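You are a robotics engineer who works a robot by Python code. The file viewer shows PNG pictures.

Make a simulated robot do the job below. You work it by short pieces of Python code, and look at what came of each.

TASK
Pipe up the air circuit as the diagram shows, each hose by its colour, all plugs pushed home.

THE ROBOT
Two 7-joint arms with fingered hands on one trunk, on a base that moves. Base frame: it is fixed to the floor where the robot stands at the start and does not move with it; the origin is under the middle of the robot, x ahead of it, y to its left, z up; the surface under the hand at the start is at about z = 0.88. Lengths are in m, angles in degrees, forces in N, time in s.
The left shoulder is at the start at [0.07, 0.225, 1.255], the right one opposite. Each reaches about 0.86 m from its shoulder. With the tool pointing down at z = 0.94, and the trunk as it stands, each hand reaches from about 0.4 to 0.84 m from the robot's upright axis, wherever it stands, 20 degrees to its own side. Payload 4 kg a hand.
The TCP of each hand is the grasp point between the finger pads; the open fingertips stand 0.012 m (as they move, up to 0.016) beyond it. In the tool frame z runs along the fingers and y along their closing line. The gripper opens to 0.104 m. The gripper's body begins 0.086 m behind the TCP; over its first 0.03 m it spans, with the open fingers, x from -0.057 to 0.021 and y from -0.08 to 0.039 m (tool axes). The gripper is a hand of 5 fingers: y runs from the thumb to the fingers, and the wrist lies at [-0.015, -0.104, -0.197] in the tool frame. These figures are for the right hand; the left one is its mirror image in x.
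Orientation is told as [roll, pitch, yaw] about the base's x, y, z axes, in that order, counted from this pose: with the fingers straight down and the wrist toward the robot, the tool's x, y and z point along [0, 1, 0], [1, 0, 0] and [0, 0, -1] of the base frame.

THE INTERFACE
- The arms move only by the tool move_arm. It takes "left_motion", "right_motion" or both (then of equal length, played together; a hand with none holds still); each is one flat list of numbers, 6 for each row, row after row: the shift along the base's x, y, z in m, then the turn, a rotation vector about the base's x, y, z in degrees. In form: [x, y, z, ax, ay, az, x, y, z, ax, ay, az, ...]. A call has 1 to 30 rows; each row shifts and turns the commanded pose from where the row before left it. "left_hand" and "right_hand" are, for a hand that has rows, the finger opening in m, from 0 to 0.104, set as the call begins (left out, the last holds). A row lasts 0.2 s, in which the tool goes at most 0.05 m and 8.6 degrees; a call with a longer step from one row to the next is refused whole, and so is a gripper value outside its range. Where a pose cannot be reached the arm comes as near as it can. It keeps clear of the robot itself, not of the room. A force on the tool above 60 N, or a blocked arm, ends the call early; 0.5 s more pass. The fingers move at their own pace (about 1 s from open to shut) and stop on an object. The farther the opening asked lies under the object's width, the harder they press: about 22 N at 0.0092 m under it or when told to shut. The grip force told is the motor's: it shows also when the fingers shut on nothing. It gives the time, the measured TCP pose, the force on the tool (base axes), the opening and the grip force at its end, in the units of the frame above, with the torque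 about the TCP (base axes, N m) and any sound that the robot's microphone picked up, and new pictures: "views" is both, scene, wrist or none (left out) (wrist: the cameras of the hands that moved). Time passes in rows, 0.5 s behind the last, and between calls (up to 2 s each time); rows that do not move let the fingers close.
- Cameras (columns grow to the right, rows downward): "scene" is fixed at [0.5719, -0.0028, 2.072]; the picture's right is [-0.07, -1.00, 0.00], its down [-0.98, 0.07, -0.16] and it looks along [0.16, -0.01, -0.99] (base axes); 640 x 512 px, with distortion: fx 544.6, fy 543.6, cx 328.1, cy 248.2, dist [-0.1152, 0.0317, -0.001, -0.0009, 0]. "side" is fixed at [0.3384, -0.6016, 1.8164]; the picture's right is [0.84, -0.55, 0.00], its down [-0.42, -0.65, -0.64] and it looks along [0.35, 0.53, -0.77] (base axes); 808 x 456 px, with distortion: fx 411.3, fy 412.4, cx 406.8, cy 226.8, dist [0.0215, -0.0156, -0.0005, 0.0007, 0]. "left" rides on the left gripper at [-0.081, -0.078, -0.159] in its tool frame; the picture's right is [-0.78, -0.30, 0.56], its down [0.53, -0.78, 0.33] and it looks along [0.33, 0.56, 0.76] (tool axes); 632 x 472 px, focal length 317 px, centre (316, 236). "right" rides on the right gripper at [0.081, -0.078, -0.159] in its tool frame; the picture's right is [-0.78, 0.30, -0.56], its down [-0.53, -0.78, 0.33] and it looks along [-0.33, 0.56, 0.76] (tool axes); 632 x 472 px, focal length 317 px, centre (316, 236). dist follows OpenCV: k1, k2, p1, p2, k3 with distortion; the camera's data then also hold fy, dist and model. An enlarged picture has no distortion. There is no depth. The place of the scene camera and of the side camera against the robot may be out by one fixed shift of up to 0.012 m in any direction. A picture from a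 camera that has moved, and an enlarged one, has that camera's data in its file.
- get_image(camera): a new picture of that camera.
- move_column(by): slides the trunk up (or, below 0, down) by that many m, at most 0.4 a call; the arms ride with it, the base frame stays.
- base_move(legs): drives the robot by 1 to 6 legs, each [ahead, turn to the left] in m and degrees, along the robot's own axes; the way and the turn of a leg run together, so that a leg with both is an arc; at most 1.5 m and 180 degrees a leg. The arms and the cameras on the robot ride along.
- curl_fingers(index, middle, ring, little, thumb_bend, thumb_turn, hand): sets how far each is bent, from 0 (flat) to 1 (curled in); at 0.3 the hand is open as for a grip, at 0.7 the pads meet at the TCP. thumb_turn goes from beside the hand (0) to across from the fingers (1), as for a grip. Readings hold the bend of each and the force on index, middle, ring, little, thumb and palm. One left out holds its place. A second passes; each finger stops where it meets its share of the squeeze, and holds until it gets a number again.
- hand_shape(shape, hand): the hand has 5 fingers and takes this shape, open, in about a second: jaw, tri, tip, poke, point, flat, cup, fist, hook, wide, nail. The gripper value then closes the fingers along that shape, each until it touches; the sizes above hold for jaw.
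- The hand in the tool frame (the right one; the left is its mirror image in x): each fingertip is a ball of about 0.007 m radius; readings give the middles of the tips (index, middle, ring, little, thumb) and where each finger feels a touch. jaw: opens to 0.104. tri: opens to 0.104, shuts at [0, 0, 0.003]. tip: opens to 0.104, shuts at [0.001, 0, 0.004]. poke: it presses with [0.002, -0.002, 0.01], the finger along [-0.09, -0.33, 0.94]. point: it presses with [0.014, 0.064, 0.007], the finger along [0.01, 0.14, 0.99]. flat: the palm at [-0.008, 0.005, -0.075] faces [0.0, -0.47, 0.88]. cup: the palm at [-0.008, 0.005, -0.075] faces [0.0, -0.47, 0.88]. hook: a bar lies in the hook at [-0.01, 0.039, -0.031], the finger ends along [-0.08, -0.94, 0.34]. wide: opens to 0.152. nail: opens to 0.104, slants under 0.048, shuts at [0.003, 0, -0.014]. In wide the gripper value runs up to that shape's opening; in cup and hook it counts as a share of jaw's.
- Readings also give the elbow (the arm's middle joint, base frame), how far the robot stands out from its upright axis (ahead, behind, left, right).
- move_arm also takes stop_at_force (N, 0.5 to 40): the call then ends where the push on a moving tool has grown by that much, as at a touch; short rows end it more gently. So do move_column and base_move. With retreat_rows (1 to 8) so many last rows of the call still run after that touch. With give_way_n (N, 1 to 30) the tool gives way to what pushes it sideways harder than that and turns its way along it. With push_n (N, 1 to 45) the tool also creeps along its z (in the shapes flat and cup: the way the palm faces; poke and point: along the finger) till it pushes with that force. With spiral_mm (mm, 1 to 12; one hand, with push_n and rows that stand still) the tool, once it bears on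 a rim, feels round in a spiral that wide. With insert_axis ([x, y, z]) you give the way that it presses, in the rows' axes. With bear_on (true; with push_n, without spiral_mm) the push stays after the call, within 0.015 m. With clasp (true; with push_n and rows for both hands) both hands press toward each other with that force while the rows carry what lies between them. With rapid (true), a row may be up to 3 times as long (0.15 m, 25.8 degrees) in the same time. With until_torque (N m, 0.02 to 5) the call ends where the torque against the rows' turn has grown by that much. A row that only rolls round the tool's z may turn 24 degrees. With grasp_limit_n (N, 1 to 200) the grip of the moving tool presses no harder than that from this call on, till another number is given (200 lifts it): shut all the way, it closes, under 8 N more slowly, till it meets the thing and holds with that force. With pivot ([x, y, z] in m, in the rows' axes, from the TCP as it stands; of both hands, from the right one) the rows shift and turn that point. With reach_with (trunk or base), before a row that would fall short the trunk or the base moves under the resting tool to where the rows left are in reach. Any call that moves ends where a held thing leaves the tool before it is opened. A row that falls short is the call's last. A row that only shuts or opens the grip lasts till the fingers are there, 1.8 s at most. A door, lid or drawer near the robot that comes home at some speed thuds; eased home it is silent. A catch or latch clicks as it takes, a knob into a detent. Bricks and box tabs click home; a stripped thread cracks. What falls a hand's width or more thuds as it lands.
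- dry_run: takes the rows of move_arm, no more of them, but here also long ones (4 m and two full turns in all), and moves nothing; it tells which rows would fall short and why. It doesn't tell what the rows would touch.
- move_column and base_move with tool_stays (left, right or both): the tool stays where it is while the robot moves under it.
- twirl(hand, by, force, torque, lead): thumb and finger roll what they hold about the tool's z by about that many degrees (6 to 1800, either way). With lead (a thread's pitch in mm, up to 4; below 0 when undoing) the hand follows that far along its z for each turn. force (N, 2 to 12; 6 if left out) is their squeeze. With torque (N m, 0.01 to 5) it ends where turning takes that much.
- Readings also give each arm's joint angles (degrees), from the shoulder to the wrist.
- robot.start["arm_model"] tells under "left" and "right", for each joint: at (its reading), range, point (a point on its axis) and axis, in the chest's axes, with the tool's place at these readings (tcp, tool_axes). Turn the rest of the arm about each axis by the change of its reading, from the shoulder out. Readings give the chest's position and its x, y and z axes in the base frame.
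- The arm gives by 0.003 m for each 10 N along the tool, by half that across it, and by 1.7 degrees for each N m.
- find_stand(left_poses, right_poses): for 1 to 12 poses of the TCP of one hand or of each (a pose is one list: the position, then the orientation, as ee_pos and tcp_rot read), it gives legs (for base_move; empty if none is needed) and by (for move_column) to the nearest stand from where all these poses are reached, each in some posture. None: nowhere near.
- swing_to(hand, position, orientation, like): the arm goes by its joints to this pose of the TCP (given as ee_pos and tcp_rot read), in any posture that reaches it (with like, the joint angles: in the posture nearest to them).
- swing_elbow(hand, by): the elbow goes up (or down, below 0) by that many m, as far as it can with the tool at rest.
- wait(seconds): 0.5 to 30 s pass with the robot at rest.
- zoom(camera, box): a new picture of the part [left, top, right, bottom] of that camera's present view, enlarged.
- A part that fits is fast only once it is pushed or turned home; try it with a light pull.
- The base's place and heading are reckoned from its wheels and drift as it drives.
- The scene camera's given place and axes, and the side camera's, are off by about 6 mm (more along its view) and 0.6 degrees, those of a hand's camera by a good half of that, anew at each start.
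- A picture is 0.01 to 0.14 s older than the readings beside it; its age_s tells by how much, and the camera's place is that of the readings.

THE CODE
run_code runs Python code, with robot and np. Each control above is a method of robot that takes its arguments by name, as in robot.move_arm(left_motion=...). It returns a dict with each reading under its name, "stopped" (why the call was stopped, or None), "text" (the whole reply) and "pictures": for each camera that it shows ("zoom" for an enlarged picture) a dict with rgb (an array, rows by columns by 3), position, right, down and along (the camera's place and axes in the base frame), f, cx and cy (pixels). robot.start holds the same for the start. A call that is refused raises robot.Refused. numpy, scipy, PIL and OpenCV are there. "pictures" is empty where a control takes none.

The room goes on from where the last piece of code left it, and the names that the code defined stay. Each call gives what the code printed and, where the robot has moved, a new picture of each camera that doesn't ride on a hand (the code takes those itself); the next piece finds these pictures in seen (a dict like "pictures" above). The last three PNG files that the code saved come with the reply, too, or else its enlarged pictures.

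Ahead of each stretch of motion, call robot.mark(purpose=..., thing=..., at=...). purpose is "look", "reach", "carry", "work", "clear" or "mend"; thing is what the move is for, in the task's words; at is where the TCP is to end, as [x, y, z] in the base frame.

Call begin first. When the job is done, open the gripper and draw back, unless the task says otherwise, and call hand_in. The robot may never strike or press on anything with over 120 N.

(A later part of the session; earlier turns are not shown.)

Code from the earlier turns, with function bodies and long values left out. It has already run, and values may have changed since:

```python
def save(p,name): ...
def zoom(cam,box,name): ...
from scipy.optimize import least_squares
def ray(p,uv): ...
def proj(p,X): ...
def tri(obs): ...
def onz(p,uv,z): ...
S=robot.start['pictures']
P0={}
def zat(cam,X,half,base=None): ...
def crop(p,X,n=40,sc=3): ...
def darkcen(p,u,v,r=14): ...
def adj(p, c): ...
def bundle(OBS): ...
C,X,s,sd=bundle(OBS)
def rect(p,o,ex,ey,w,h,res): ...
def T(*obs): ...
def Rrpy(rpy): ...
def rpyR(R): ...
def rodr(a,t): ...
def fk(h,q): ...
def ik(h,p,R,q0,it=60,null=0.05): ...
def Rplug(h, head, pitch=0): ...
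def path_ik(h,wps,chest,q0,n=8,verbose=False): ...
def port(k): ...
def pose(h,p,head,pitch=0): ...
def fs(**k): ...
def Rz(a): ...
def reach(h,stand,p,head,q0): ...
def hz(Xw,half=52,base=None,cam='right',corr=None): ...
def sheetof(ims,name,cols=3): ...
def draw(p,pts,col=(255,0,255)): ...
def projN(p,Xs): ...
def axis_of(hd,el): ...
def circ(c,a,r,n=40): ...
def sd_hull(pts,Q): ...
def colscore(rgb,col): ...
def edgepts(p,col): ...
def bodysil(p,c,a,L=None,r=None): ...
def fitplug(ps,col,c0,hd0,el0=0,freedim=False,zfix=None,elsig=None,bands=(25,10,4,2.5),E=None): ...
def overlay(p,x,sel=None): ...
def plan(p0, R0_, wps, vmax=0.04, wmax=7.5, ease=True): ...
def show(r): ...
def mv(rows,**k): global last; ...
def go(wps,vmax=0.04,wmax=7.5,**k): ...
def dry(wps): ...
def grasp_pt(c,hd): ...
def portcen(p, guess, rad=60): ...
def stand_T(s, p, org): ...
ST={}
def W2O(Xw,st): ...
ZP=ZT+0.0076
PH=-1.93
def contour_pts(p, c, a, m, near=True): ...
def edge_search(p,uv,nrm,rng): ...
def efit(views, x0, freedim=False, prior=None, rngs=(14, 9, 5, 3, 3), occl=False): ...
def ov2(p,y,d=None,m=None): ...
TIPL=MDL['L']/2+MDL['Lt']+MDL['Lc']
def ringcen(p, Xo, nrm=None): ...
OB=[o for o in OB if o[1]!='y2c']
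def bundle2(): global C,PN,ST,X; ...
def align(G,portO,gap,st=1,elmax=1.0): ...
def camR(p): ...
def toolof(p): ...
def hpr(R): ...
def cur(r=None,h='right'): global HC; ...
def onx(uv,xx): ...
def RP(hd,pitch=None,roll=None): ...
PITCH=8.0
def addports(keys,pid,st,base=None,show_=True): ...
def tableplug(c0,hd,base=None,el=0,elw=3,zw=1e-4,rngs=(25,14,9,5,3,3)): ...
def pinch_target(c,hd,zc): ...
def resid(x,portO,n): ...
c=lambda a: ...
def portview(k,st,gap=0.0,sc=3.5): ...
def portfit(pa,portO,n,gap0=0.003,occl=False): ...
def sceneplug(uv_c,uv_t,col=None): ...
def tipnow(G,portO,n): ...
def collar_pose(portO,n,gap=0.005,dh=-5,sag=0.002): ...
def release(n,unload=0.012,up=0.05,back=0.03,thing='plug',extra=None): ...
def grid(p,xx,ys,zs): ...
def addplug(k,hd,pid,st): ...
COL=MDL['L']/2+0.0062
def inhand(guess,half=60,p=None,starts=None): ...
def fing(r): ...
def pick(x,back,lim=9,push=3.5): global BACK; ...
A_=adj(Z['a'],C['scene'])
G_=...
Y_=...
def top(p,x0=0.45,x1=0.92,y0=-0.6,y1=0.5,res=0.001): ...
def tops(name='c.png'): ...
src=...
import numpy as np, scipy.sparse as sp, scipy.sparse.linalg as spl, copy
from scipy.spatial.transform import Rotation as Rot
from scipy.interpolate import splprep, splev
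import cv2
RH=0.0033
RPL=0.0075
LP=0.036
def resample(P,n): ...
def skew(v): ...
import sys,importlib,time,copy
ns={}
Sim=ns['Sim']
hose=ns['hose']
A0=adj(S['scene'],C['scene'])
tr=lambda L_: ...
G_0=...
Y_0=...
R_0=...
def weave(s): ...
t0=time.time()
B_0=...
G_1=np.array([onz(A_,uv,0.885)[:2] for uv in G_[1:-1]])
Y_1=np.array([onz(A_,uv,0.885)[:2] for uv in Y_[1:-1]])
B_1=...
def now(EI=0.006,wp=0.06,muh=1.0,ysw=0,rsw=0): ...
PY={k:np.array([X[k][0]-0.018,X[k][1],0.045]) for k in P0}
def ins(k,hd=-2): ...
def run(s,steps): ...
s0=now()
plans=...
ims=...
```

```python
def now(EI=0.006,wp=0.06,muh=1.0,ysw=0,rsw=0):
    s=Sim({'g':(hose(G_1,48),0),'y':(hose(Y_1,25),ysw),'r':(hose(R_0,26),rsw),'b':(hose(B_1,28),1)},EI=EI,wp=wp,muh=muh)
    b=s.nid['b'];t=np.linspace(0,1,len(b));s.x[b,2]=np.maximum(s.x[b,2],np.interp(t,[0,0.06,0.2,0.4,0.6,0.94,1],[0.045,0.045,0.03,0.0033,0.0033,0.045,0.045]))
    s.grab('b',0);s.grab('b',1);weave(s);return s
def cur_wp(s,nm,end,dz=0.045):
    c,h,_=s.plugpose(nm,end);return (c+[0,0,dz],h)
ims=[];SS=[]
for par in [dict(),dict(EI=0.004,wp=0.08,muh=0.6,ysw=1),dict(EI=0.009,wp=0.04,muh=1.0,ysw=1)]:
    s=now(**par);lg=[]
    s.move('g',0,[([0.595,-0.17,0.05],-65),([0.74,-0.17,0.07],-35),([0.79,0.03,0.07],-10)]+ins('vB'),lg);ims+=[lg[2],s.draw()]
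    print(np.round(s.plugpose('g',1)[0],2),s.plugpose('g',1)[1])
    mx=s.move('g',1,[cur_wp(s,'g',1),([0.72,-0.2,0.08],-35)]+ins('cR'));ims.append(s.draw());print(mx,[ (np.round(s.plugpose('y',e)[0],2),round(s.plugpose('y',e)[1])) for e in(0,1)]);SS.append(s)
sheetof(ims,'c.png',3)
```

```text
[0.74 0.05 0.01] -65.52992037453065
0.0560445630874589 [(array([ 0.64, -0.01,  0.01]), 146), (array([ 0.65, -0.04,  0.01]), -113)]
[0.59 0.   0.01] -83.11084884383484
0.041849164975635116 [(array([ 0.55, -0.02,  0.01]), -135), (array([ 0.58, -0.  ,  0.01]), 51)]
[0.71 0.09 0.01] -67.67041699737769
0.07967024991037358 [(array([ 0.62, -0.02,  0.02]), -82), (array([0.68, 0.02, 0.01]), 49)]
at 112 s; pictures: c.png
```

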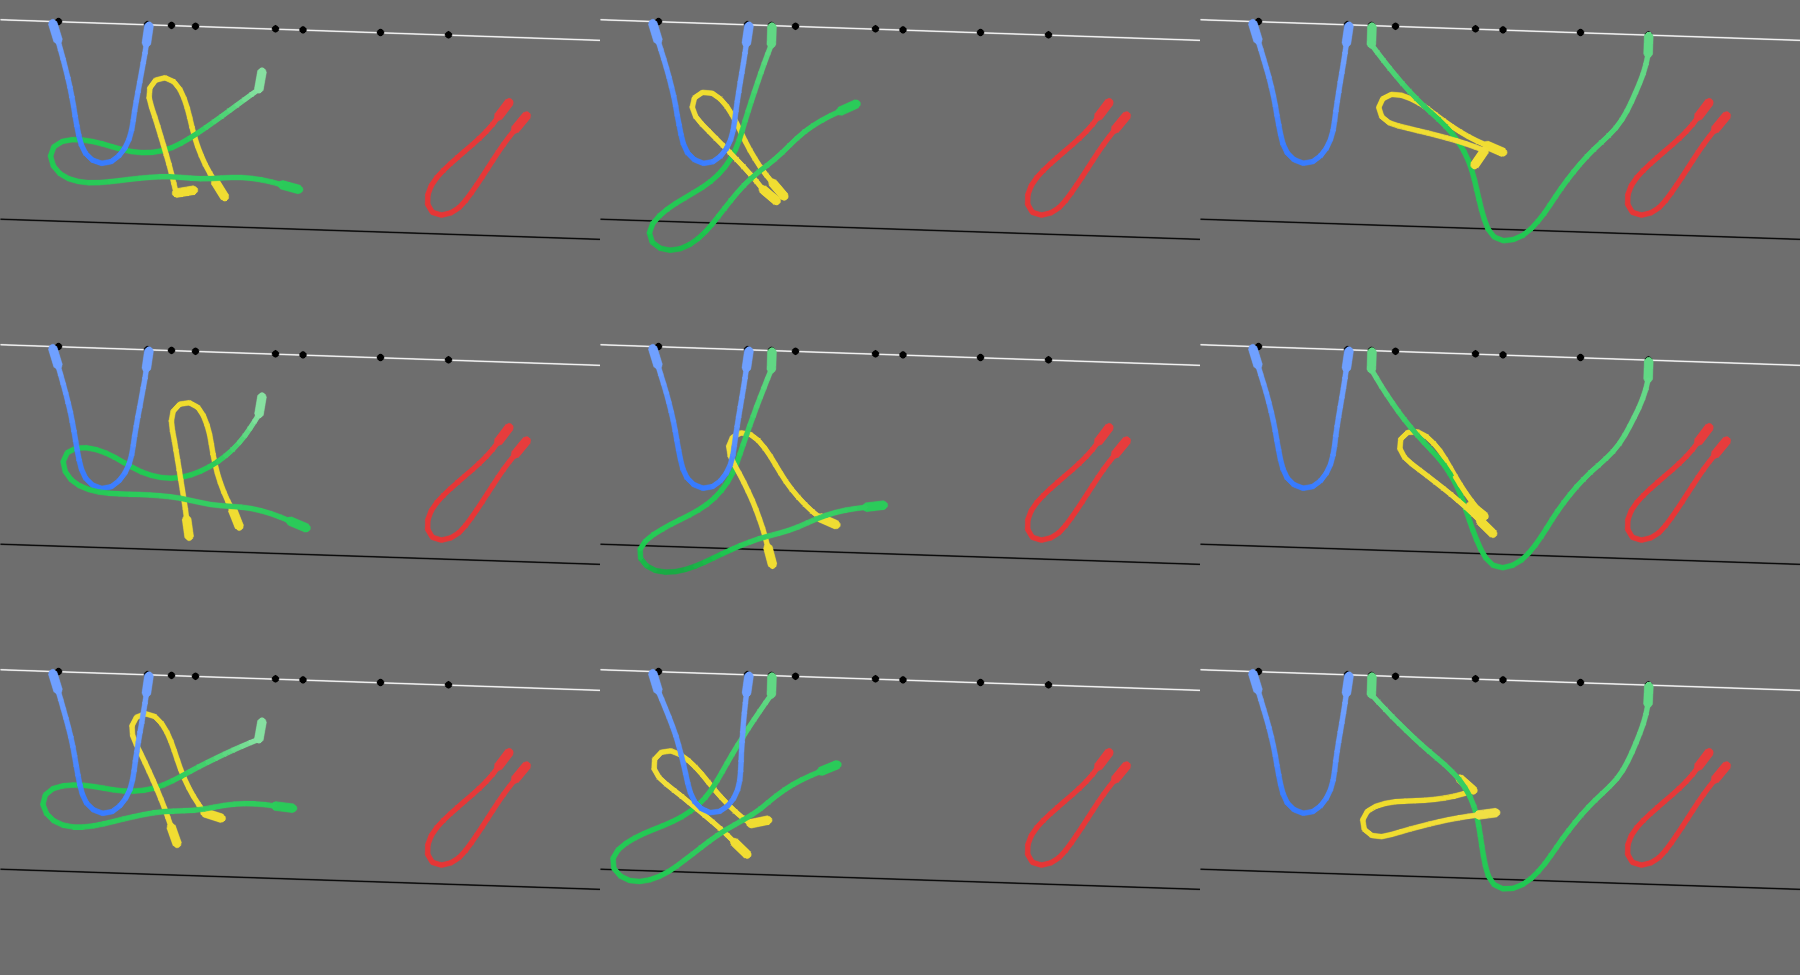

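```python
res=[];t0=time.time()
for EI in (0.005,0.008,0.012):
  for wp in (0.08,0.16,0.3):
    s=Sim({'b':(hose(B_0,28),1)},EI=EI,wp=wp,muh=1);s.settle()
    s.move('b',0,[([0.662,0.29,0.03],98),([0.72,0.29,0.06],50),([0.80,0.263,0.045],0)]);c1=s.plugpose('b',1)
    m2=s.move('b',0,[([0.88,0.258,0.045],-2)]);c2_=s.plugpose('b',1);ap=s.x[s.x[:,0].argmin()]
    g=Sim({'g':(hose(G_0,48),0),'y':(hose(Y_0,26),0)},EI=EI,wp=wp,muh=1.0);weave(g)
    mx=g.move('g',1,[([0.67,-0.36,0.053],-80),([0.61,-0.24,0.125],-80),([0.59,-0.06,0.155],-76)]);gi=g.nid['g'];ag=g.x[gi[g.x[gi,1].argmax()]]
    print(EI,wp,'b2 mid',c1[0][:2].round(2),round(c1[1]),'end',c2_[0][:2].round(2),round(c2_[1]),'apex',ap[:2].round(2),'M %.3f'%m2,'| g1',g.plugpose('g',0)[0][:2].round(2),'apex',ag[:2].round(2),'y2',g.plugpose('y',1)[0][:2].round(2),'M %.3f'%mx)
print('real: b2 mid (0.685,0.39) 140; end (0.71,0.42) 165 apex (0.60,0.19) | g1 (0.59,-0.17) apex (0.77,0.275) y2 (0.56,0.07)',time.time()-t0)
```

```text
0.005 0.08 b2 mid [0.69 0.37] -154 end [0.77 0.4 ] -169 apex [0.6  0.23] M 0.018 | g1 [ 0.68 -0.26] apex [0.72 0.25] y2 [ 0.59 -0.11] M 0.021
0.005 0.16 b2 mid [0.66 0.37] -136 end [0.69 0.4 ] -138 apex [0.6 0.2] M 0.025 | g1 [ 0.7  -0.33] apex [0.64 0.19] y2 [ 0.61 -0.2 ] M 0.028
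0.005 0.3 b2 mid [0.64 0.35] -135 end [0.64 0.36] -125 apex [0.62 0.16] M 0.033 | g1 [ 0.71 -0.35] apex [0.66 0.17] y2 [ 0.6 -0.2] M 0.026
0.008 0.08 b2 mid [0.74 0.35] -177 end [0.83 0.35] 175 apex [0.6  0.26] M 0.017 | g1 [ 0.65 -0.17] apex [0.69 0.33] y2 [ 0.58 -0.01] M 0.029
0.008 0.16 b2 mid [0.71 0.37] -159 end [0.78 0.39] -168 apex [0.6  0.24] M 0.022 | g1 [ 0.66 -0.21] apex [0.71 0.29] y2 [ 0.61 -0.11] M 0.025
0.008 0.3 b2 mid [0.67 0.37] -137 end [0.69 0.39] -137 apex [0.61 0.18] M 0.038 | g1 [ 0.67 -0.27] apex [0.76 0.23] y2 [ 0.61 -0.19] M 0.033
0.012 0.08 b2 mid [0.76 0.33] 174 end [0.84 0.32] 172 apex [0.6  0.27] M 0.022 | g1 [ 0.64 -0.13] apex [0.63 0.37] y2 [0.56 0.03] M 0.045
0.012 0.16 b2 mid [0.74 0.35] -177 end [0.83 0.35] 177 apex [0.6  0.26] M 0.023 | g1 [ 0.64 -0.15] apex [0.67 0.35] y2 [ 0.61 -0.08] M 0.043
0.012 0.3 b2 mid [0.71 0.37] -156 end [0.76 0.39] -160 apex [0.6  0.22] M 0.035 | g1 [ 0.66 -0.18] apex [0.72 0.32] y2 [ 0.61 -0.18] M 0.041
real: b2 mid (0.685,0.39) 140; end (0.71,0.42) 165 apex (0.60,0.19) | g1 (0.59,-0.17) apex (0.77,0.275) y2 (0.56,0.07) 79.73381090164185
at 112 s; pictures: none, as the robot has not moved
```

```python
PARS=[dict(EI=0.005,wp=0.08,muh=0.8,ysw=0),dict(EI=0.006,wp=0.05,muh=1.0,ysw=1),dict(EI=0.004,wp=0.07,muh=1.0,ysw=1)]
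SB=[now(**p) for p in PARS]
def trial(s,nm,end,wps):
    ms=[]
    for w in wps:
        k=s.plugseg(nm,end);mx=s.move(nm,end,[w]);ms.append((round(mx*1000),round(s.moment(nm,end)[2]*1000*(1 if end==0 else -1))))
    return ms
def desc(s,nm):
    return ' '.join('%s%d(%.2f,%.2f,z%.0f) %d'%(nm,e,*s.plugpose(nm,e)[0][:2],s.plugpose(nm,e)[0][2]*1000,s.plugpose(nm,e)[1]) for e in(0,1))
paths={'a':[([0.51,-0.11,0.05],-125),([0.55,-0.28,0.06],-100),([0.66,-0.36,0.06],-60),([0.75,-0.36,0.05],-25),(PY['cR']-[0.06,0,0],-2),(PY['cR'],-2)],
'b':[([0.51,-0.11,0.05],-125),([0.64,-0.12,0.07],-85),([0.77,-0.08,0.07],-40),([0.79,-0.08,0.06],0),(PY['cR']-[0.06,0,0],-2),(PY['cR'],-2)],
'c':[([0.51,-0.11,0.05],-125),([0.62,-0.16,0.07],-90),([0.73,-0.22,0.07],-50),([0.79,-0.26,0.06],-10),(PY['cR']-[0.06,0,0],-2),(PY['cR'],-2)]}
ims=[];OUT={}
for nm,w in paths.items():
    for i,s0 in enumerate(SB):
        s=copy.deepcopy(s0);ms=trial(s,'g',1,w);print(nm,i,ms,desc(s,'g'),desc(s,'y'));im=s.draw();cv2.putText(im,nm+str(i),(5,315),0,0.6,(255,255,255),1);ims.append(im);OUT[nm,i]=s
sheetof(ims,'c.png',3)
```

```text
a 0 [(14, -4), (17, -8), (32, -29), (50, -48), (63, -61), (64, -54)] g0(0.55,-0.37,z8) 67 g1(0.86,-0.35,z45) -1 y0(0.59,-0.06,z12) 117 y1(0.57,-0.06,z8) 119
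a 1 [(15, -5), (19, -8), (30, -23), (42, -37), (52, -46), (49, -36)] g0(0.77,-0.42,z7) 162 g1(0.86,-0.35,z45) -1 y0(0.55,-0.28,z13) -154 y1(0.56,-0.29,z7) -179
a 2 [(12, -3), (16, -7), (29, -25), (45, -42), (55, -52), (54, -47)] g0(0.53,-0.34,z8) 62 g1(0.86,-0.35,z45) -1 y0(0.56,-0.07,z9) 139 y1(0.54,-0.09,z7) 107
b 0 [(14, -4), (17, -8), (22, -16), (53, -48), (62, -56), (59, -48)] g0(0.69,-0.41,z7) 123 g1(0.86,-0.35,z45) -1 y0(0.58,-0.13,z13) 104 y1(0.57,-0.13,z8) 142
b 1 [(15, -5), (19, -10), (26, -20), (59, -47), (59, -32), (35, -23)] g0(0.85,-0.11,z7) -95 g1(0.86,-0.35,z45) -1 y0(0.57,-0.21,z17) -129 y1(0.58,-0.22,z7) -142
b 2 [(12, -3), (15, -6), (19, -13), (44, -42), (60, -56), (58, -49)] g0(0.53,-0.32,z7) 55 g1(0.86,-0.35,z45) -1 y0(0.57,-0.05,z8) 135 y1(0.56,-0.08,z7) 92
c 0 [(14, -4), (23, -17), (42, -37), (60, -56), (66, -62), (64, -55)] g0(0.49,-0.32,z5) 55 g1(0.86,-0.35,z45) -1 y0(0.59,-0.03,z11) 94 y1(0.57,-0.03,z8) 109
c 1 [(15, -5), (26, -20), (43, -37), (62, -58), (72, -67), (70, -60)] g0(0.55,-0.38,z8) 70 g1(0.86,-0.35,z45) -1 y0(0.54,-0.13,z13) 152 y1(0.53,-0.15,z7) 115
c 2 [(12, -3), (19, -14), (37, -33), (55, -52), (60, -55), (56, -45)] g0(0.43,-0.22,z-31) -72 g1(0.86,-0.35,z45) -1 y0(0.58,0.00,z9) 117 y1(0.56,-0.01,z7) 92
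at 112 s; pictures: c.png
```

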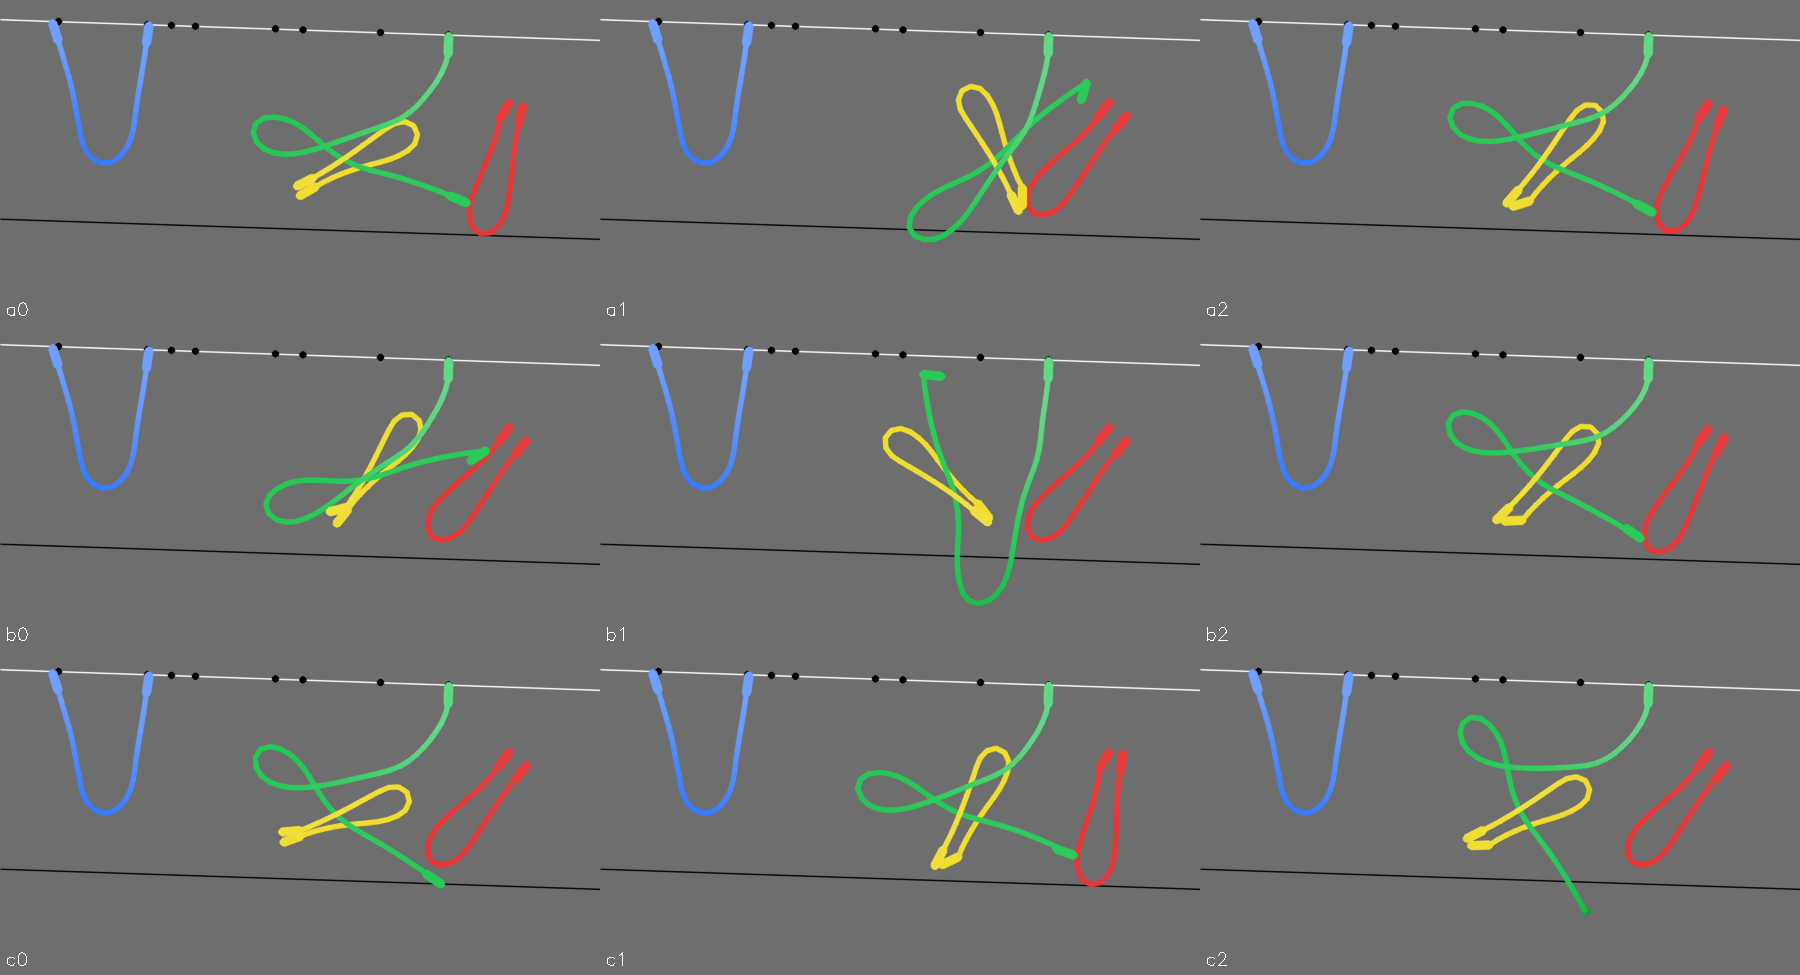

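```python
paths={'p':[([0.595,-0.17,0.04],-65),([0.74,-0.17,0.045],-35),([0.79,0.03,0.045],-10)]+ins('vB'),
'q':[([0.595,-0.17,0.04],-65),([0.80,-0.24,0.05],-35),([0.83,-0.05,0.05],-30),([0.82,0.15,0.05],-10)]+ins('vB'),
'r':[([0.595,-0.17,0.04],-65),([0.66,-0.08,0.05],-45),([0.74,0.08,0.05],-20)]+ins('vB')}
ims=[];OUT={}
for nm,w in paths.items():
    row1=[];row2=[]
    for i,s0 in enumerate(SB):
        s=copy.deepcopy(s0);trial(s,'g',0,w);im=s.draw(0.0025);cv2.putText(im,nm+str(i),(5,250),0,0.6,(255,255,255),1);row1.append(im);d1=desc(s,'g');OUT[nm,i,0]=copy.deepcopy(s)
        ms=trial(s,'g',1,[cur_wp(s,'g',1),([0.72,-0.12,0.07],-50),([0.78,-0.3,0.06],-30)]+ins('cR'));row2.append(s.draw(0.0025));print(nm,i,d1,ms,desc(s,'y'));OUT[nm,i,1]=s
    ims+=row1+row2
sheetof(ims,'c.png',3)
```

```text
p 0 g0(0.88,0.21,z45) -2 g1(0.65,-0.00,z9) -75 [(11, 1), (20, -10), (27, -24), (49, -47), (49, -40)] y0(0.62,0.01,z12) 0 y1(0.64,-0.02,z8) -96
p 1 g0(0.88,0.21,z45) -2 g1(0.75,0.07,z8) -63 [(13, 3), (24, -12), (31, -27), (55, -53), (55, -45)] y0(0.67,-0.05,z8) -98 y1(0.69,-0.05,z7) -100
p 2 g0(0.88,0.21,z45) -2 g1(0.64,0.00,z8) -82 [(10, 3), (16, -10), (23, -21), (41, -39), (41, -32)] y0(0.59,-0.02,z8) -130 y1(0.60,-0.02,z7) -130
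q 0 g0(0.88,0.21,z45) -2 g1(0.65,0.00,z9) -65 [(13, -4), (20, -13), (28, -24), (49, -47), (49, -40)] y0(0.59,-0.02,z10) 121 y1(0.60,-0.05,z8) -120
q 1 g0(0.88,0.21,z45) -2 g1(0.79,0.04,z9) -47 [(13, 2), (21, -11), (31, -27), (55, -53), (55, -45)] y0(0.68,-0.05,z8) -92 y1(0.70,-0.05,z7) -105
q 2 g0(0.88,0.21,z45) -2 g1(0.63,-0.04,z10) -67 [(12, -1), (18, -12), (25, -19), (40, -39), (41, -32)] y0(0.53,-0.05,z8) -142 y1(0.57,-0.05,z7) -22
r 0 g0(0.88,0.21,z45) -2 g1(0.66,0.13,z8) -91 [(17, 2), (27, -18), (28, -24), (49, -47), (49, -40)] y0(0.63,0.02,z10) 40 y1(0.63,-0.02,z8) -117
r 1 g0(0.88,0.21,z45) -2 g1(0.68,0.15,z8) -98 [(20, 2), (27, -11), (31, -26), (55, -53), (55, -45)] y0(0.66,-0.03,z12) -100 y1(0.69,0.00,z7) 106
r 2 g0(0.88,0.21,z45) -2 g1(0.66,0.13,z8) -101 [(13, 2), (21, -18), (25, -20), (40, -39), (41, -33)] y0(0.63,0.00,z9) -114 y1(0.65,0.03,z7) 72
at 112 s; pictures: c.png
```

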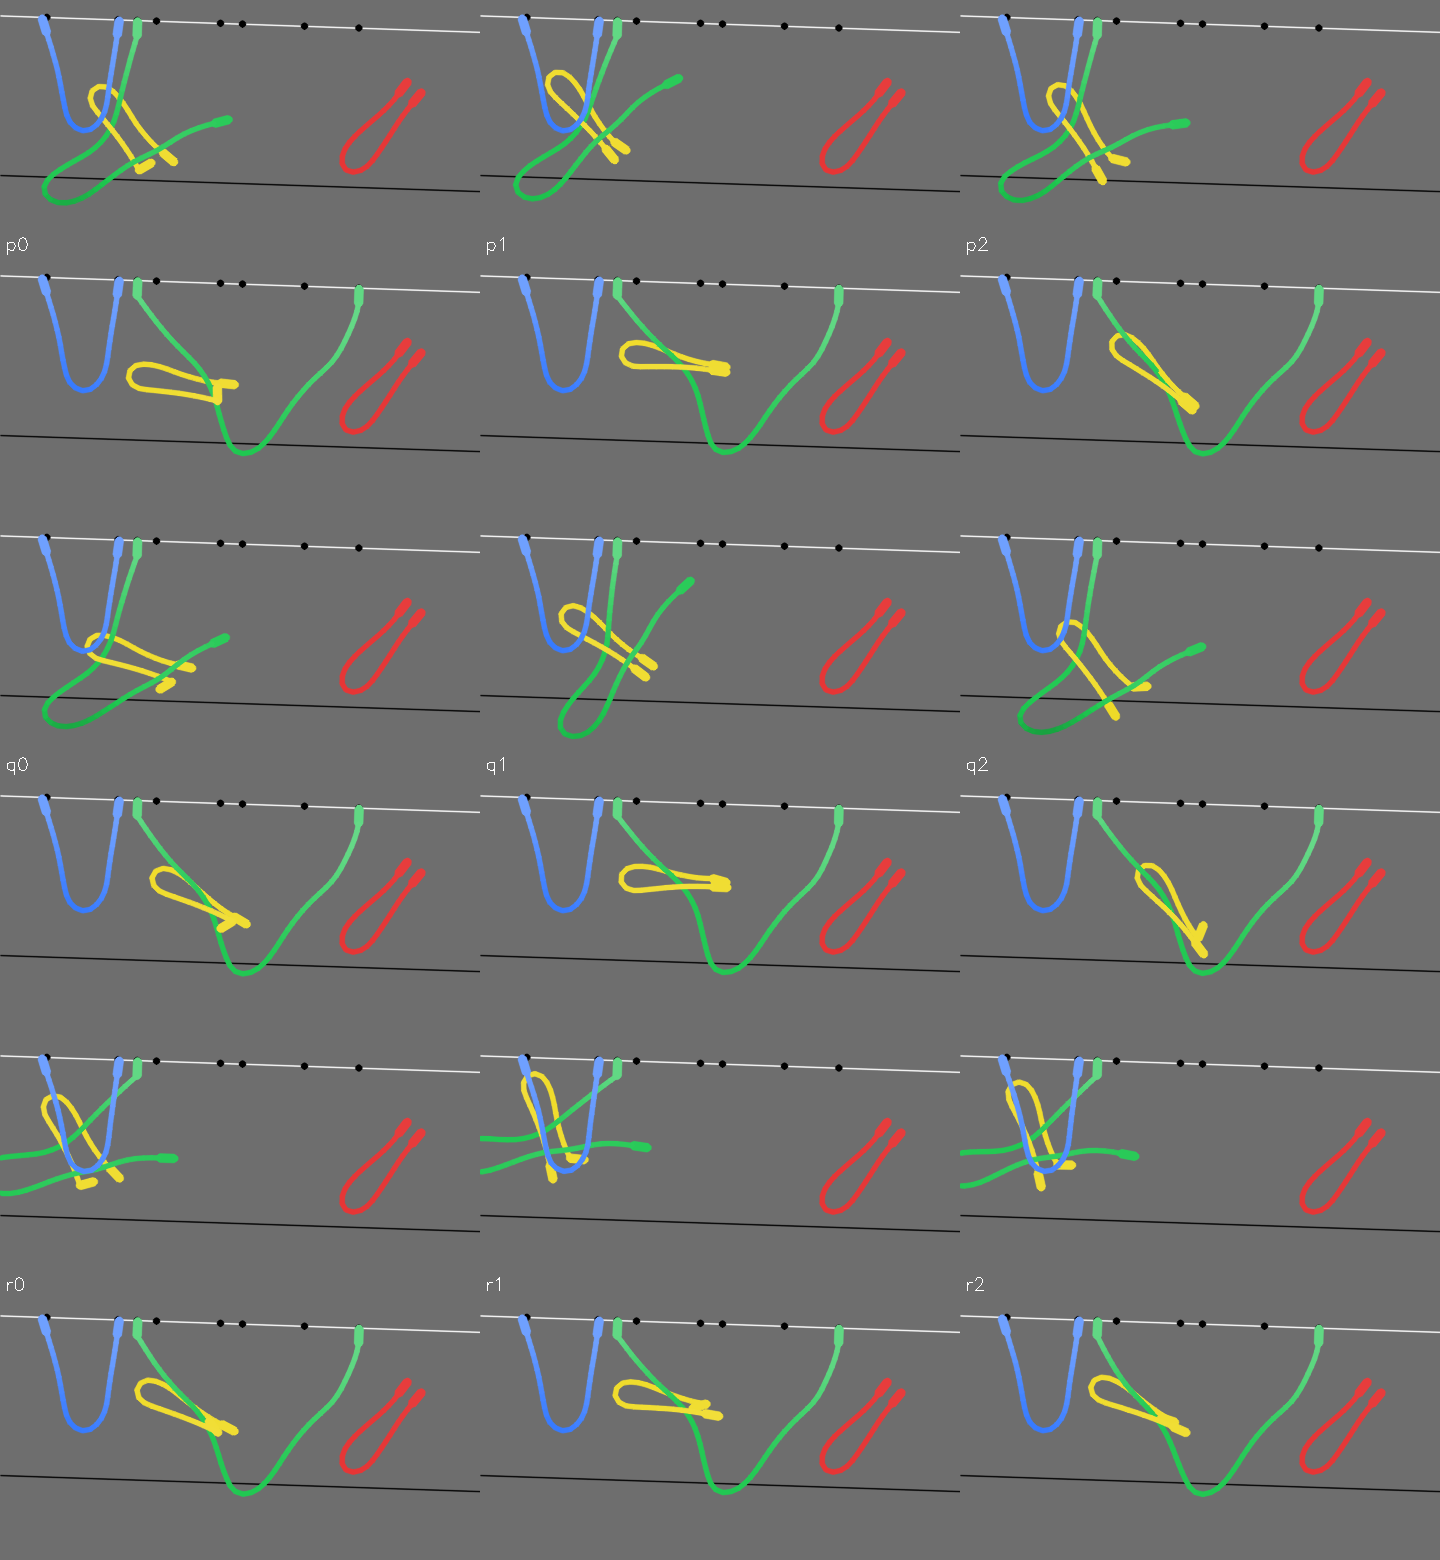

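```python
xw,im0=sceneplug((402,320),(412,317))
c=W2O(xw[:3],3);hd=xw[3];BACK=COL
pt,Rt=pinch_target(c,hd,ZP+0.03)
dry([(pt,Rt),(pt-[0,0,0.03],Rt),([0.74,-0.17,0.925],RP(-60)),([0.785,0.03,0.925],RP(-35)),([0.77,0.21,0.915],RP(-5,5,-12)),([0.868,0.21,0.912],RP(-5,5,-12))])
robot.mark(purpose='mend',thing='green hose, its other plug',at=[float(v) for v in pt-[0,0,0.03]])
r=go([(pt,Rt)],right_hand=0.022)
tp,tR=cur()
x1,im=tableplug(c,hd)
sheetof([im0,im,HC['rgb']],'c.png',3)
```

```text
scene plug [  0.5924  -0.1722   0.8883 -72.7044   0.4929] rms 0.72 136
every row is in reach
right fingertips at the last pose, as now bent (base frame): [[0.874, 0.201, 0.926], [0.857, 0.201, 0.968], [0.84, 0.203, 0.974], [0.827, 0.203, 0.979], [0.873, 0.213, 0.93]]
t 113.3 stopped None pos [ 0.5927 -0.15    0.9046] head -72.4 pitch 8.2 roll 0.0 F [-0.8, 0.6, 0.1] T [-0.03, 0.03, 0.05] gap 0.0227 grip 0.0 ff [0.0, 0.1, 0.0, 0.0, 0.0, 0.0]
   q [77.7, 89.2, -112.3, 129.4, -96.4, 98.0, 39.3] elbow [0.5107, -0.298, 1.2387] chest [0.3154, 0.2272, 1.2532]
   >> right joints allow a turn about the tool's z of: [170.0, -60.0]
plug [  0.596   -0.1659   0.8882 -72.7203   0.0734] rms 0.56 122
at 113 s; pictures: scene, side, c.png
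```

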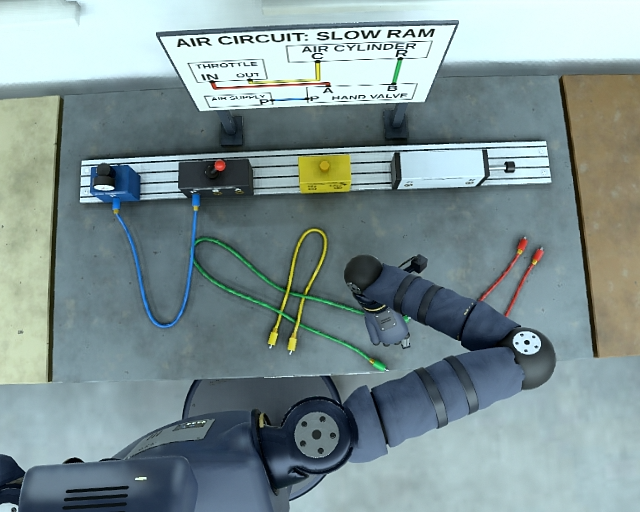

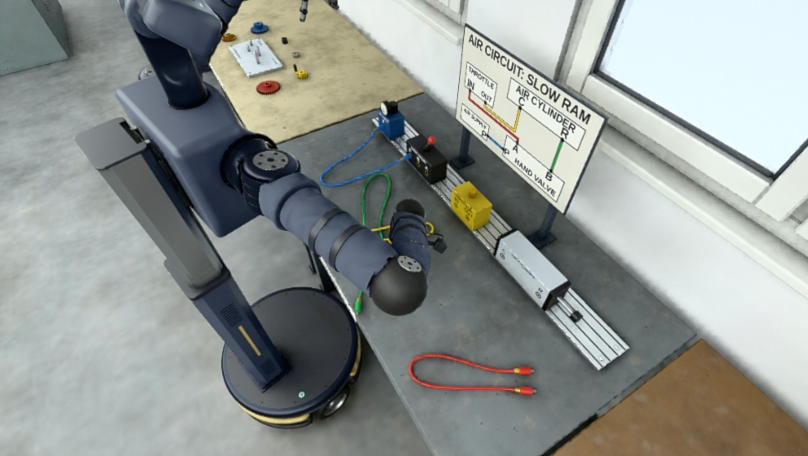

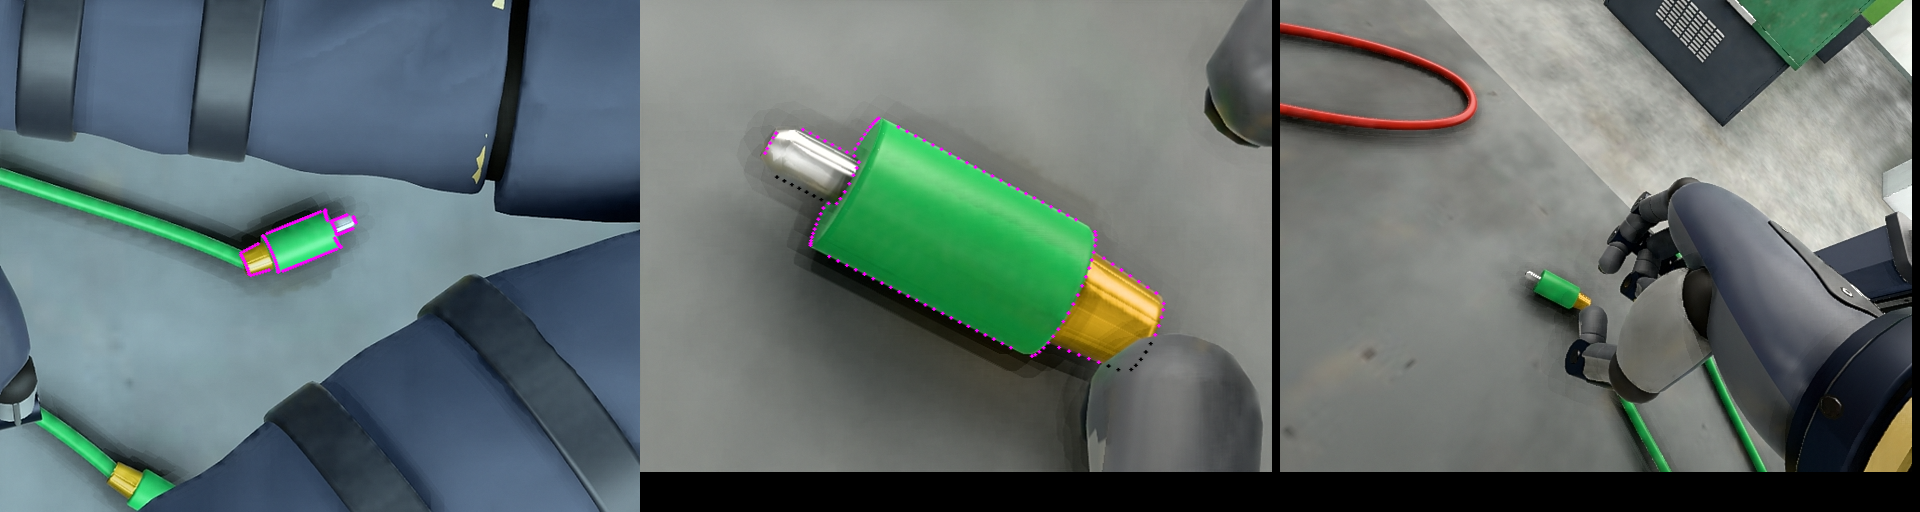

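```python
def link(name,xw,xo,pid,st,pscene):
    X[name]=xw[:3].copy()
    OB.append(('scene',name,pscene,proj(adj(pscene,C['scene']),xw[:3]),1.0,'scene0',0))
    p=hz(xo[:3],base=HC);OB.append(('right',name,p,proj(adj(p,C['right']),xo[:3]),1.5,pid,st))
link('g1c_b',xw,x1,'p10',3,zat('scene',xw[:3],54))
G0,im0=pick(x1,COL)
robot.mark(purpose='carry',thing='green hose plug to hand valve B',at=[float(v) for v in W2O(X['vB'],3)+[-0.034,0,-0.014]])
p,R=cur()
r=go([(p+[0,0,0.016],R),(p+[0.03,-0.003,0.04],RP(-80))],vmax=0.012);fing(r)
G1,im,x=inhand(G0)
sheetof([im0,im,HC['rgb']],'c.png',3)
```

```text
t 114.5 stopped None pos [ 0.5911 -0.1483  0.8745] head -72.4 pitch 8.3 roll 0.0 F [1.0, -0.9, -0.1] T [-0.02, 0.02, 0.03] gap 0.0227 grip 0.1 ff [0.2, 0.0, 0.0, 0.1, 0.0, 0.0]
   q [74.0, 85.9, -114.3, 126.4, -98.9, 92.9, 40.3] elbow [0.5316, -0.2925, 1.2322] chest [0.3156, 0.2273, 1.2532]
   >> right joints allow a turn about the tool's z of: [150.0, -80.0]
t 115.5 stopped None pos [ 0.5907 -0.1479  0.8727] head -72.4 pitch 8.3 roll 0.0 F [1.0, -0.3, 3.3] T [0.01, -0.04, -0.02] gap 0.0227 grip 0.1 ff [1.6, 0.0, 0.0, 0.0, 1.9, 0.0]
   q [73.8, 85.8, -114.4, 126.2, -99.1, 92.5, 40.2] elbow [0.5313, -0.294, 1.2345] chest [0.3152, 0.2275, 1.2533]
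   >> right joints allow a turn about the tool's z of: [150.0, -80.0]
   tips [0.0033, 0.0194, -0.0145] [0.003, -0.0187, -0.0146] touch [[0.0025, 0.0191, -0.0065], None, None, None, [-0.0017, -0.0208, -0.0078]] meanF [0.01, 0.27, 1.06]
t 116.8 stopped None pos [ 0.5917 -0.1477  0.8725] head -72.3 pitch 8.3 roll 0.1 F [1.3, -1.3, 6.4] T [-0.01, 0.02, -0.02] gap 0.0094 grip 0.1 ff [4.4, 0.1, 0.0, 0.0, 4.2, 0.1]
   q [73.8, 85.7, -114.3, 126.1, -99.1, 92.5, 40.2] elbow [0.5313, -0.294, 1.2345] chest [0.3159, 0.2277, 1.2508]
   >> right joints allow a turn about the tool's z of: [150.0, -80.0]
   tips [0.0027, 0.0123, -0.0139] [0.0026, -0.0111, -0.0151] touch [[0.0029, 0.0089, -0.01], None, None, None, [-0.0011, -0.0058, -0.008]] meanF [0.76, 0.15, 4.31]
in hand c [ 22.54  -0.19 -13.09] at pinch [  3.    0.9 -15.4] ym 1.1 axis yaw -3.1 pitch 6.7 world hd -69.4 el 1.5 rms 0.49 113
[ 0.0011  0.0013 -0.0023]
t 118.4 stopped None pos [ 0.6203 -0.151   0.9105] head -80.2 pitch 8.0 roll -0.3 F [0.2, 0.2, -0.1] T [0.0, -0.01, 0.02] gap 0.0078 grip 3.8 ff [2.4, 0.0, 0.1, 0.1, 2.0, 0.1]
   q [78.0, 87.8, -108.3, 123.0, -90.0, 98.2, 40.8] elbow [0.5221, -0.2974, 1.2407] chest [0.316, 0.229, 1.2527]
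   >> right joints allow a turn about the tool's z of: [170.0, -80.0]
   tips [0.0035, 0.0103, -0.014] [0.0017, -0.0116, -0.0155] touch [[0.0044, 0.0051, -0.0136], None, None, None, [0.0034, -0.0053, -0.0151]] meanF None
in hand c [ 21.74  -1.57 -10.09] at pinch [  3.   -0.  -15.3] ym -0.1 axis yaw -4.8 pitch 15.5 world hd -75.5 el -7.7 rms 0.48 119
at 118 s; pictures: scene, side, c.png
```

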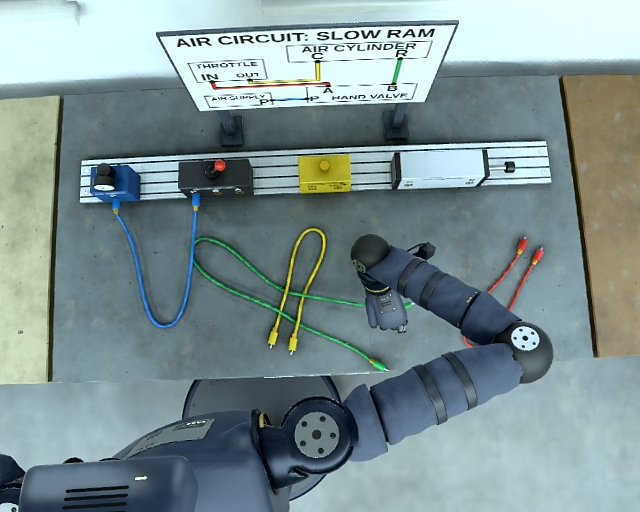

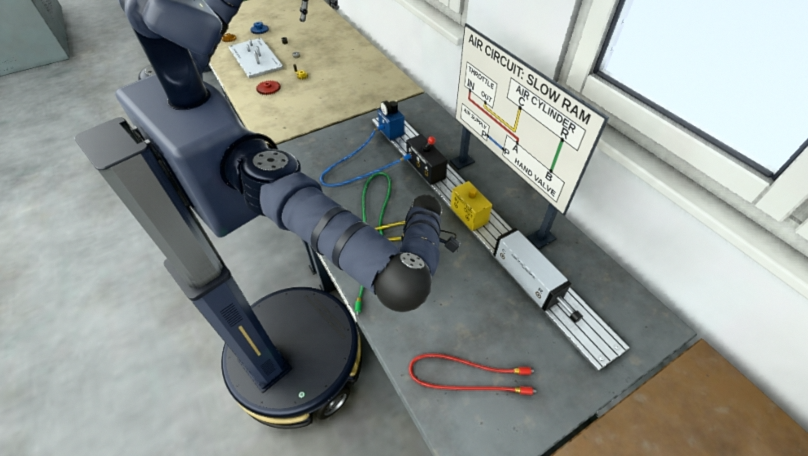

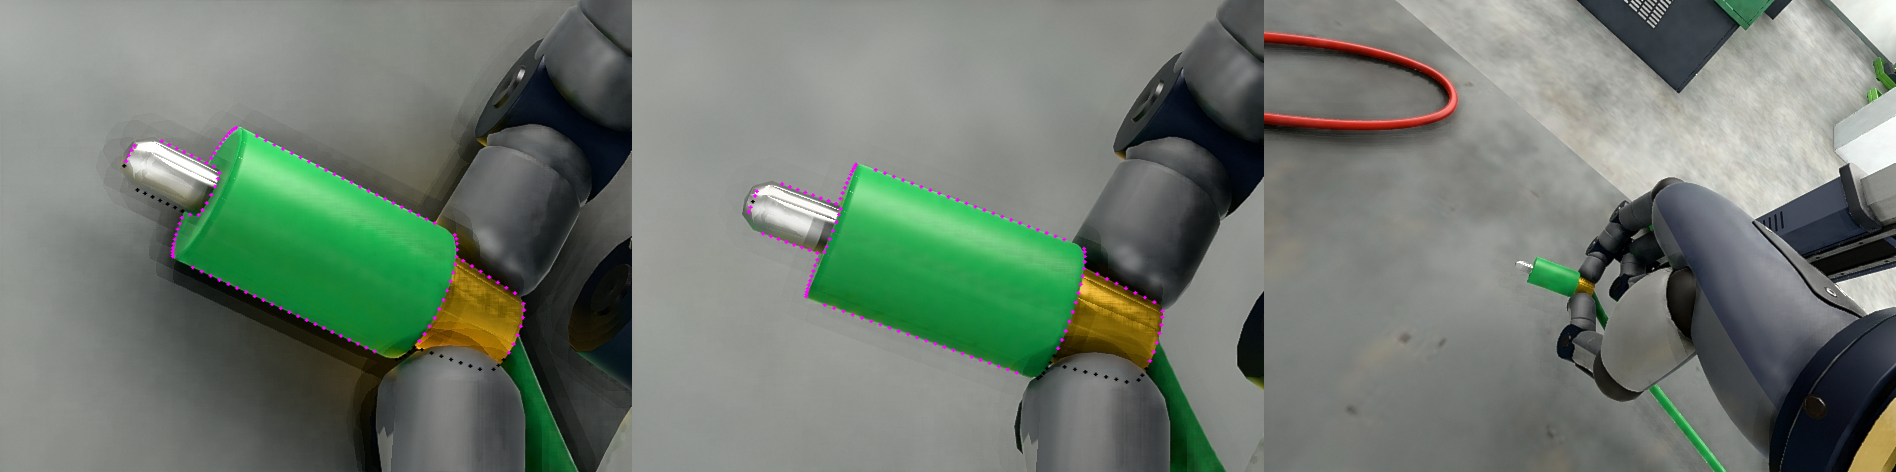

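```python
r=go([([0.68,-0.162,0.918],RP(-78,10)),([0.745,-0.15,0.92],RP(-66,12))],vmax=0.02,right_hand=0.0,grasp_limit_n=9);fing(r)
G1,im,x=inhand(G1)
sheetof([im,HC['rgb']],'c.png',2)
```

```text
t 120.4 stopped None pos [ 0.748  -0.1506  0.921 ] head -66.2 pitch 12.0 roll -0.1 F [-0.6, -0.7, -0.2] T [0.0, 0.02, 0.03] gap 0.0078 grip 3.7 ff [2.4, 0.1, 0.0, 0.1, 2.3, 0.1]
   q [81.3, 70.7, -105.3, 104.4, -94.1, 106.3, 27.1] elbow [0.6091, -0.2559, 1.2303] chest [0.3167, 0.2277, 1.2539]
   >> right joints allow a turn about the tool's z of: [160.0, -110.0]
   tips [0.0035, 0.0103, -0.014] [0.0017, -0.0116, -0.0155] touch [[0.0042, 0.0048, -0.0138], None, None, None, [0.0031, -0.0053, -0.0156]] meanF None
in hand c [21.72 -1.6  -9.93] at pinch [  3.    0.  -15.1] ym -0.1 axis yaw -5.0 pitch 15.3 world hd -61.3 el -3.3 rms 0.51 117
at 121 s; pictures: scene, side, c.png
```

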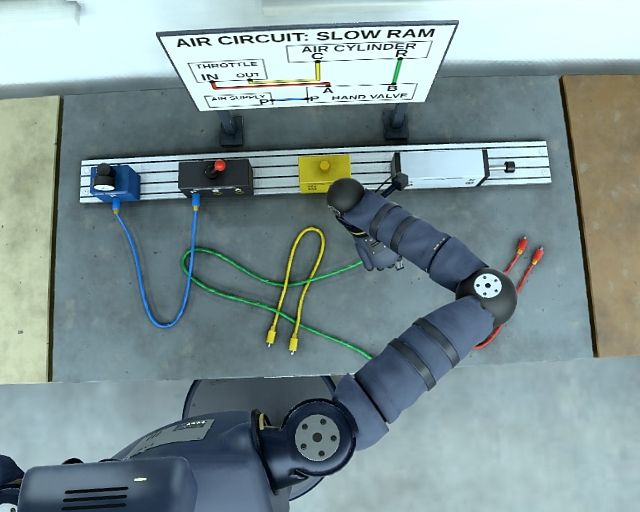

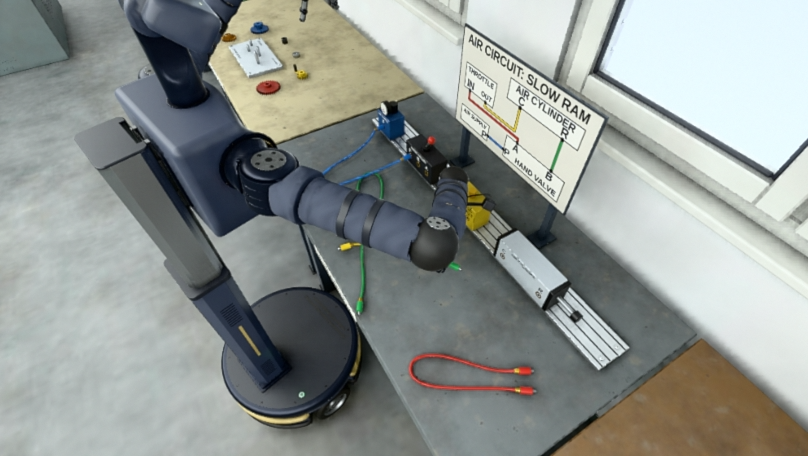

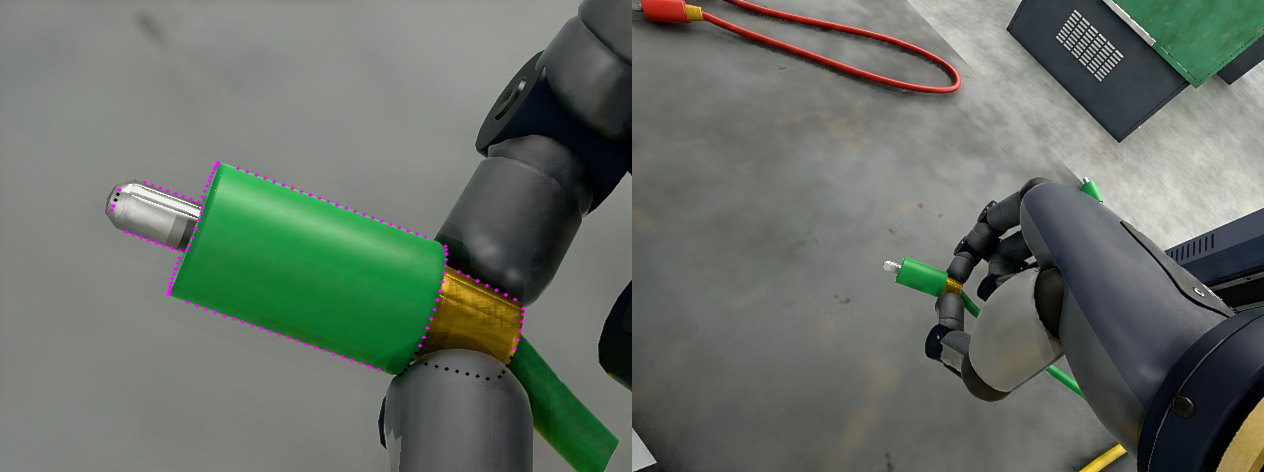

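```python
def align(G,portO,gap,st=3,roll=0.0,elmax=0.0):
    c,a=G;n=axis_of(PH-np.degrees(ST[st][2]),0)
    def f(y):
        w=RP(y[0],y[1],roll)@a;return [np.degrees(np.arctan2(w[1],w[0]))-np.degrees(np.arctan2(n[1],n[0])),np.degrees(np.arcsin(w[2]))]
    y=least_squares(f,[PH,PITCH]).x
    R=RP(y[0],y[1],roll);return np.asarray(portO)-n*gap-R@(c+a*TIPL),R,n
SD=bundle2()
vBo=W2O(X['vB'],3)
pt,Rt,n=align(G1,vBo,0.07,roll=-10);print(pt,hpr(Rt))
r=go([([0.785,0.0,0.922],RP(-58,14)),([0.79,0.13,0.92],RP(-38,15,-4)),(pt,Rt)],vmax=0.022,wmax=6);fing(r)
G2,im,x=inhand(G1)
ims=addports(['vB','vA'],'p11',3)
sheetof([im,HC['rgb']]+ims,'c.png',2)
```

```text
rms 0.43 max 1.8 right [ 1.55  0.57 -1.74] [ 0.389 -0.103  0.318] sd [0.57 0.57 0.95] [0.116 0.094 0.132]
stand 1 [-0.2803 -1.3047] -0.117
stand 2 [-2.3658 -1.7668] -0.056
stand 3 [-6.5724 -8.5379] 0.474
  pose p8 [-0.01  0.14 -0.01] [-0.011 -0.001 -0.006]
  pose p9 [ 0.15 -0.06 -0.12] [ 0.009  0.013 -0.005]
  pose right0 [ 0.06 -0.05 -0.09] [0.032 0.002 0.032]
outliers []
[0.7946 0.2185 0.9105] [-9.79 14.27 -9.69]
t 124.8 stopped None pos [0.7966 0.2175 0.9102] head -9.7 pitch 14.3 roll -9.5 F [0.7, -0.9, 0.2] T [0.01, -0.02, 0.04] gap 0.0078 grip 3.3 ff [1.1, 0.0, 0.0, 0.0, 2.3, 0.0]
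   q [90.2, 15.4, -115.2, 100.8, -99.1, 95.5, 21.8] elbow [0.7582, 0.0156, 1.2424] chest [0.3161, 0.2284, 1.2498]
   >> right joints allow a turn about the tool's z of: [180.0, -100.0]
   tips [0.0035, 0.0103, -0.014] [0.0026, -0.0118, -0.0146] touch [[0.0041, 0.0035, -0.0139], None, None, None, [0.0028, -0.0046, -0.0151]] meanF None
in hand c [21.18 -1.54 -8.33] at pinch [  3.   -0.2 -13.8] ym -0.2 axis yaw -4.1 pitch 16.7 world hd -3.1 el -1.6 rms 0.63 109
vB [364.7 247.3] [ -3.55 -10.21   1.09] 0.49
vA [359.8 241.3] [-6.22 -9.16  1.08] 0.48
at 125 s; pictures: scene, side, c.png
```

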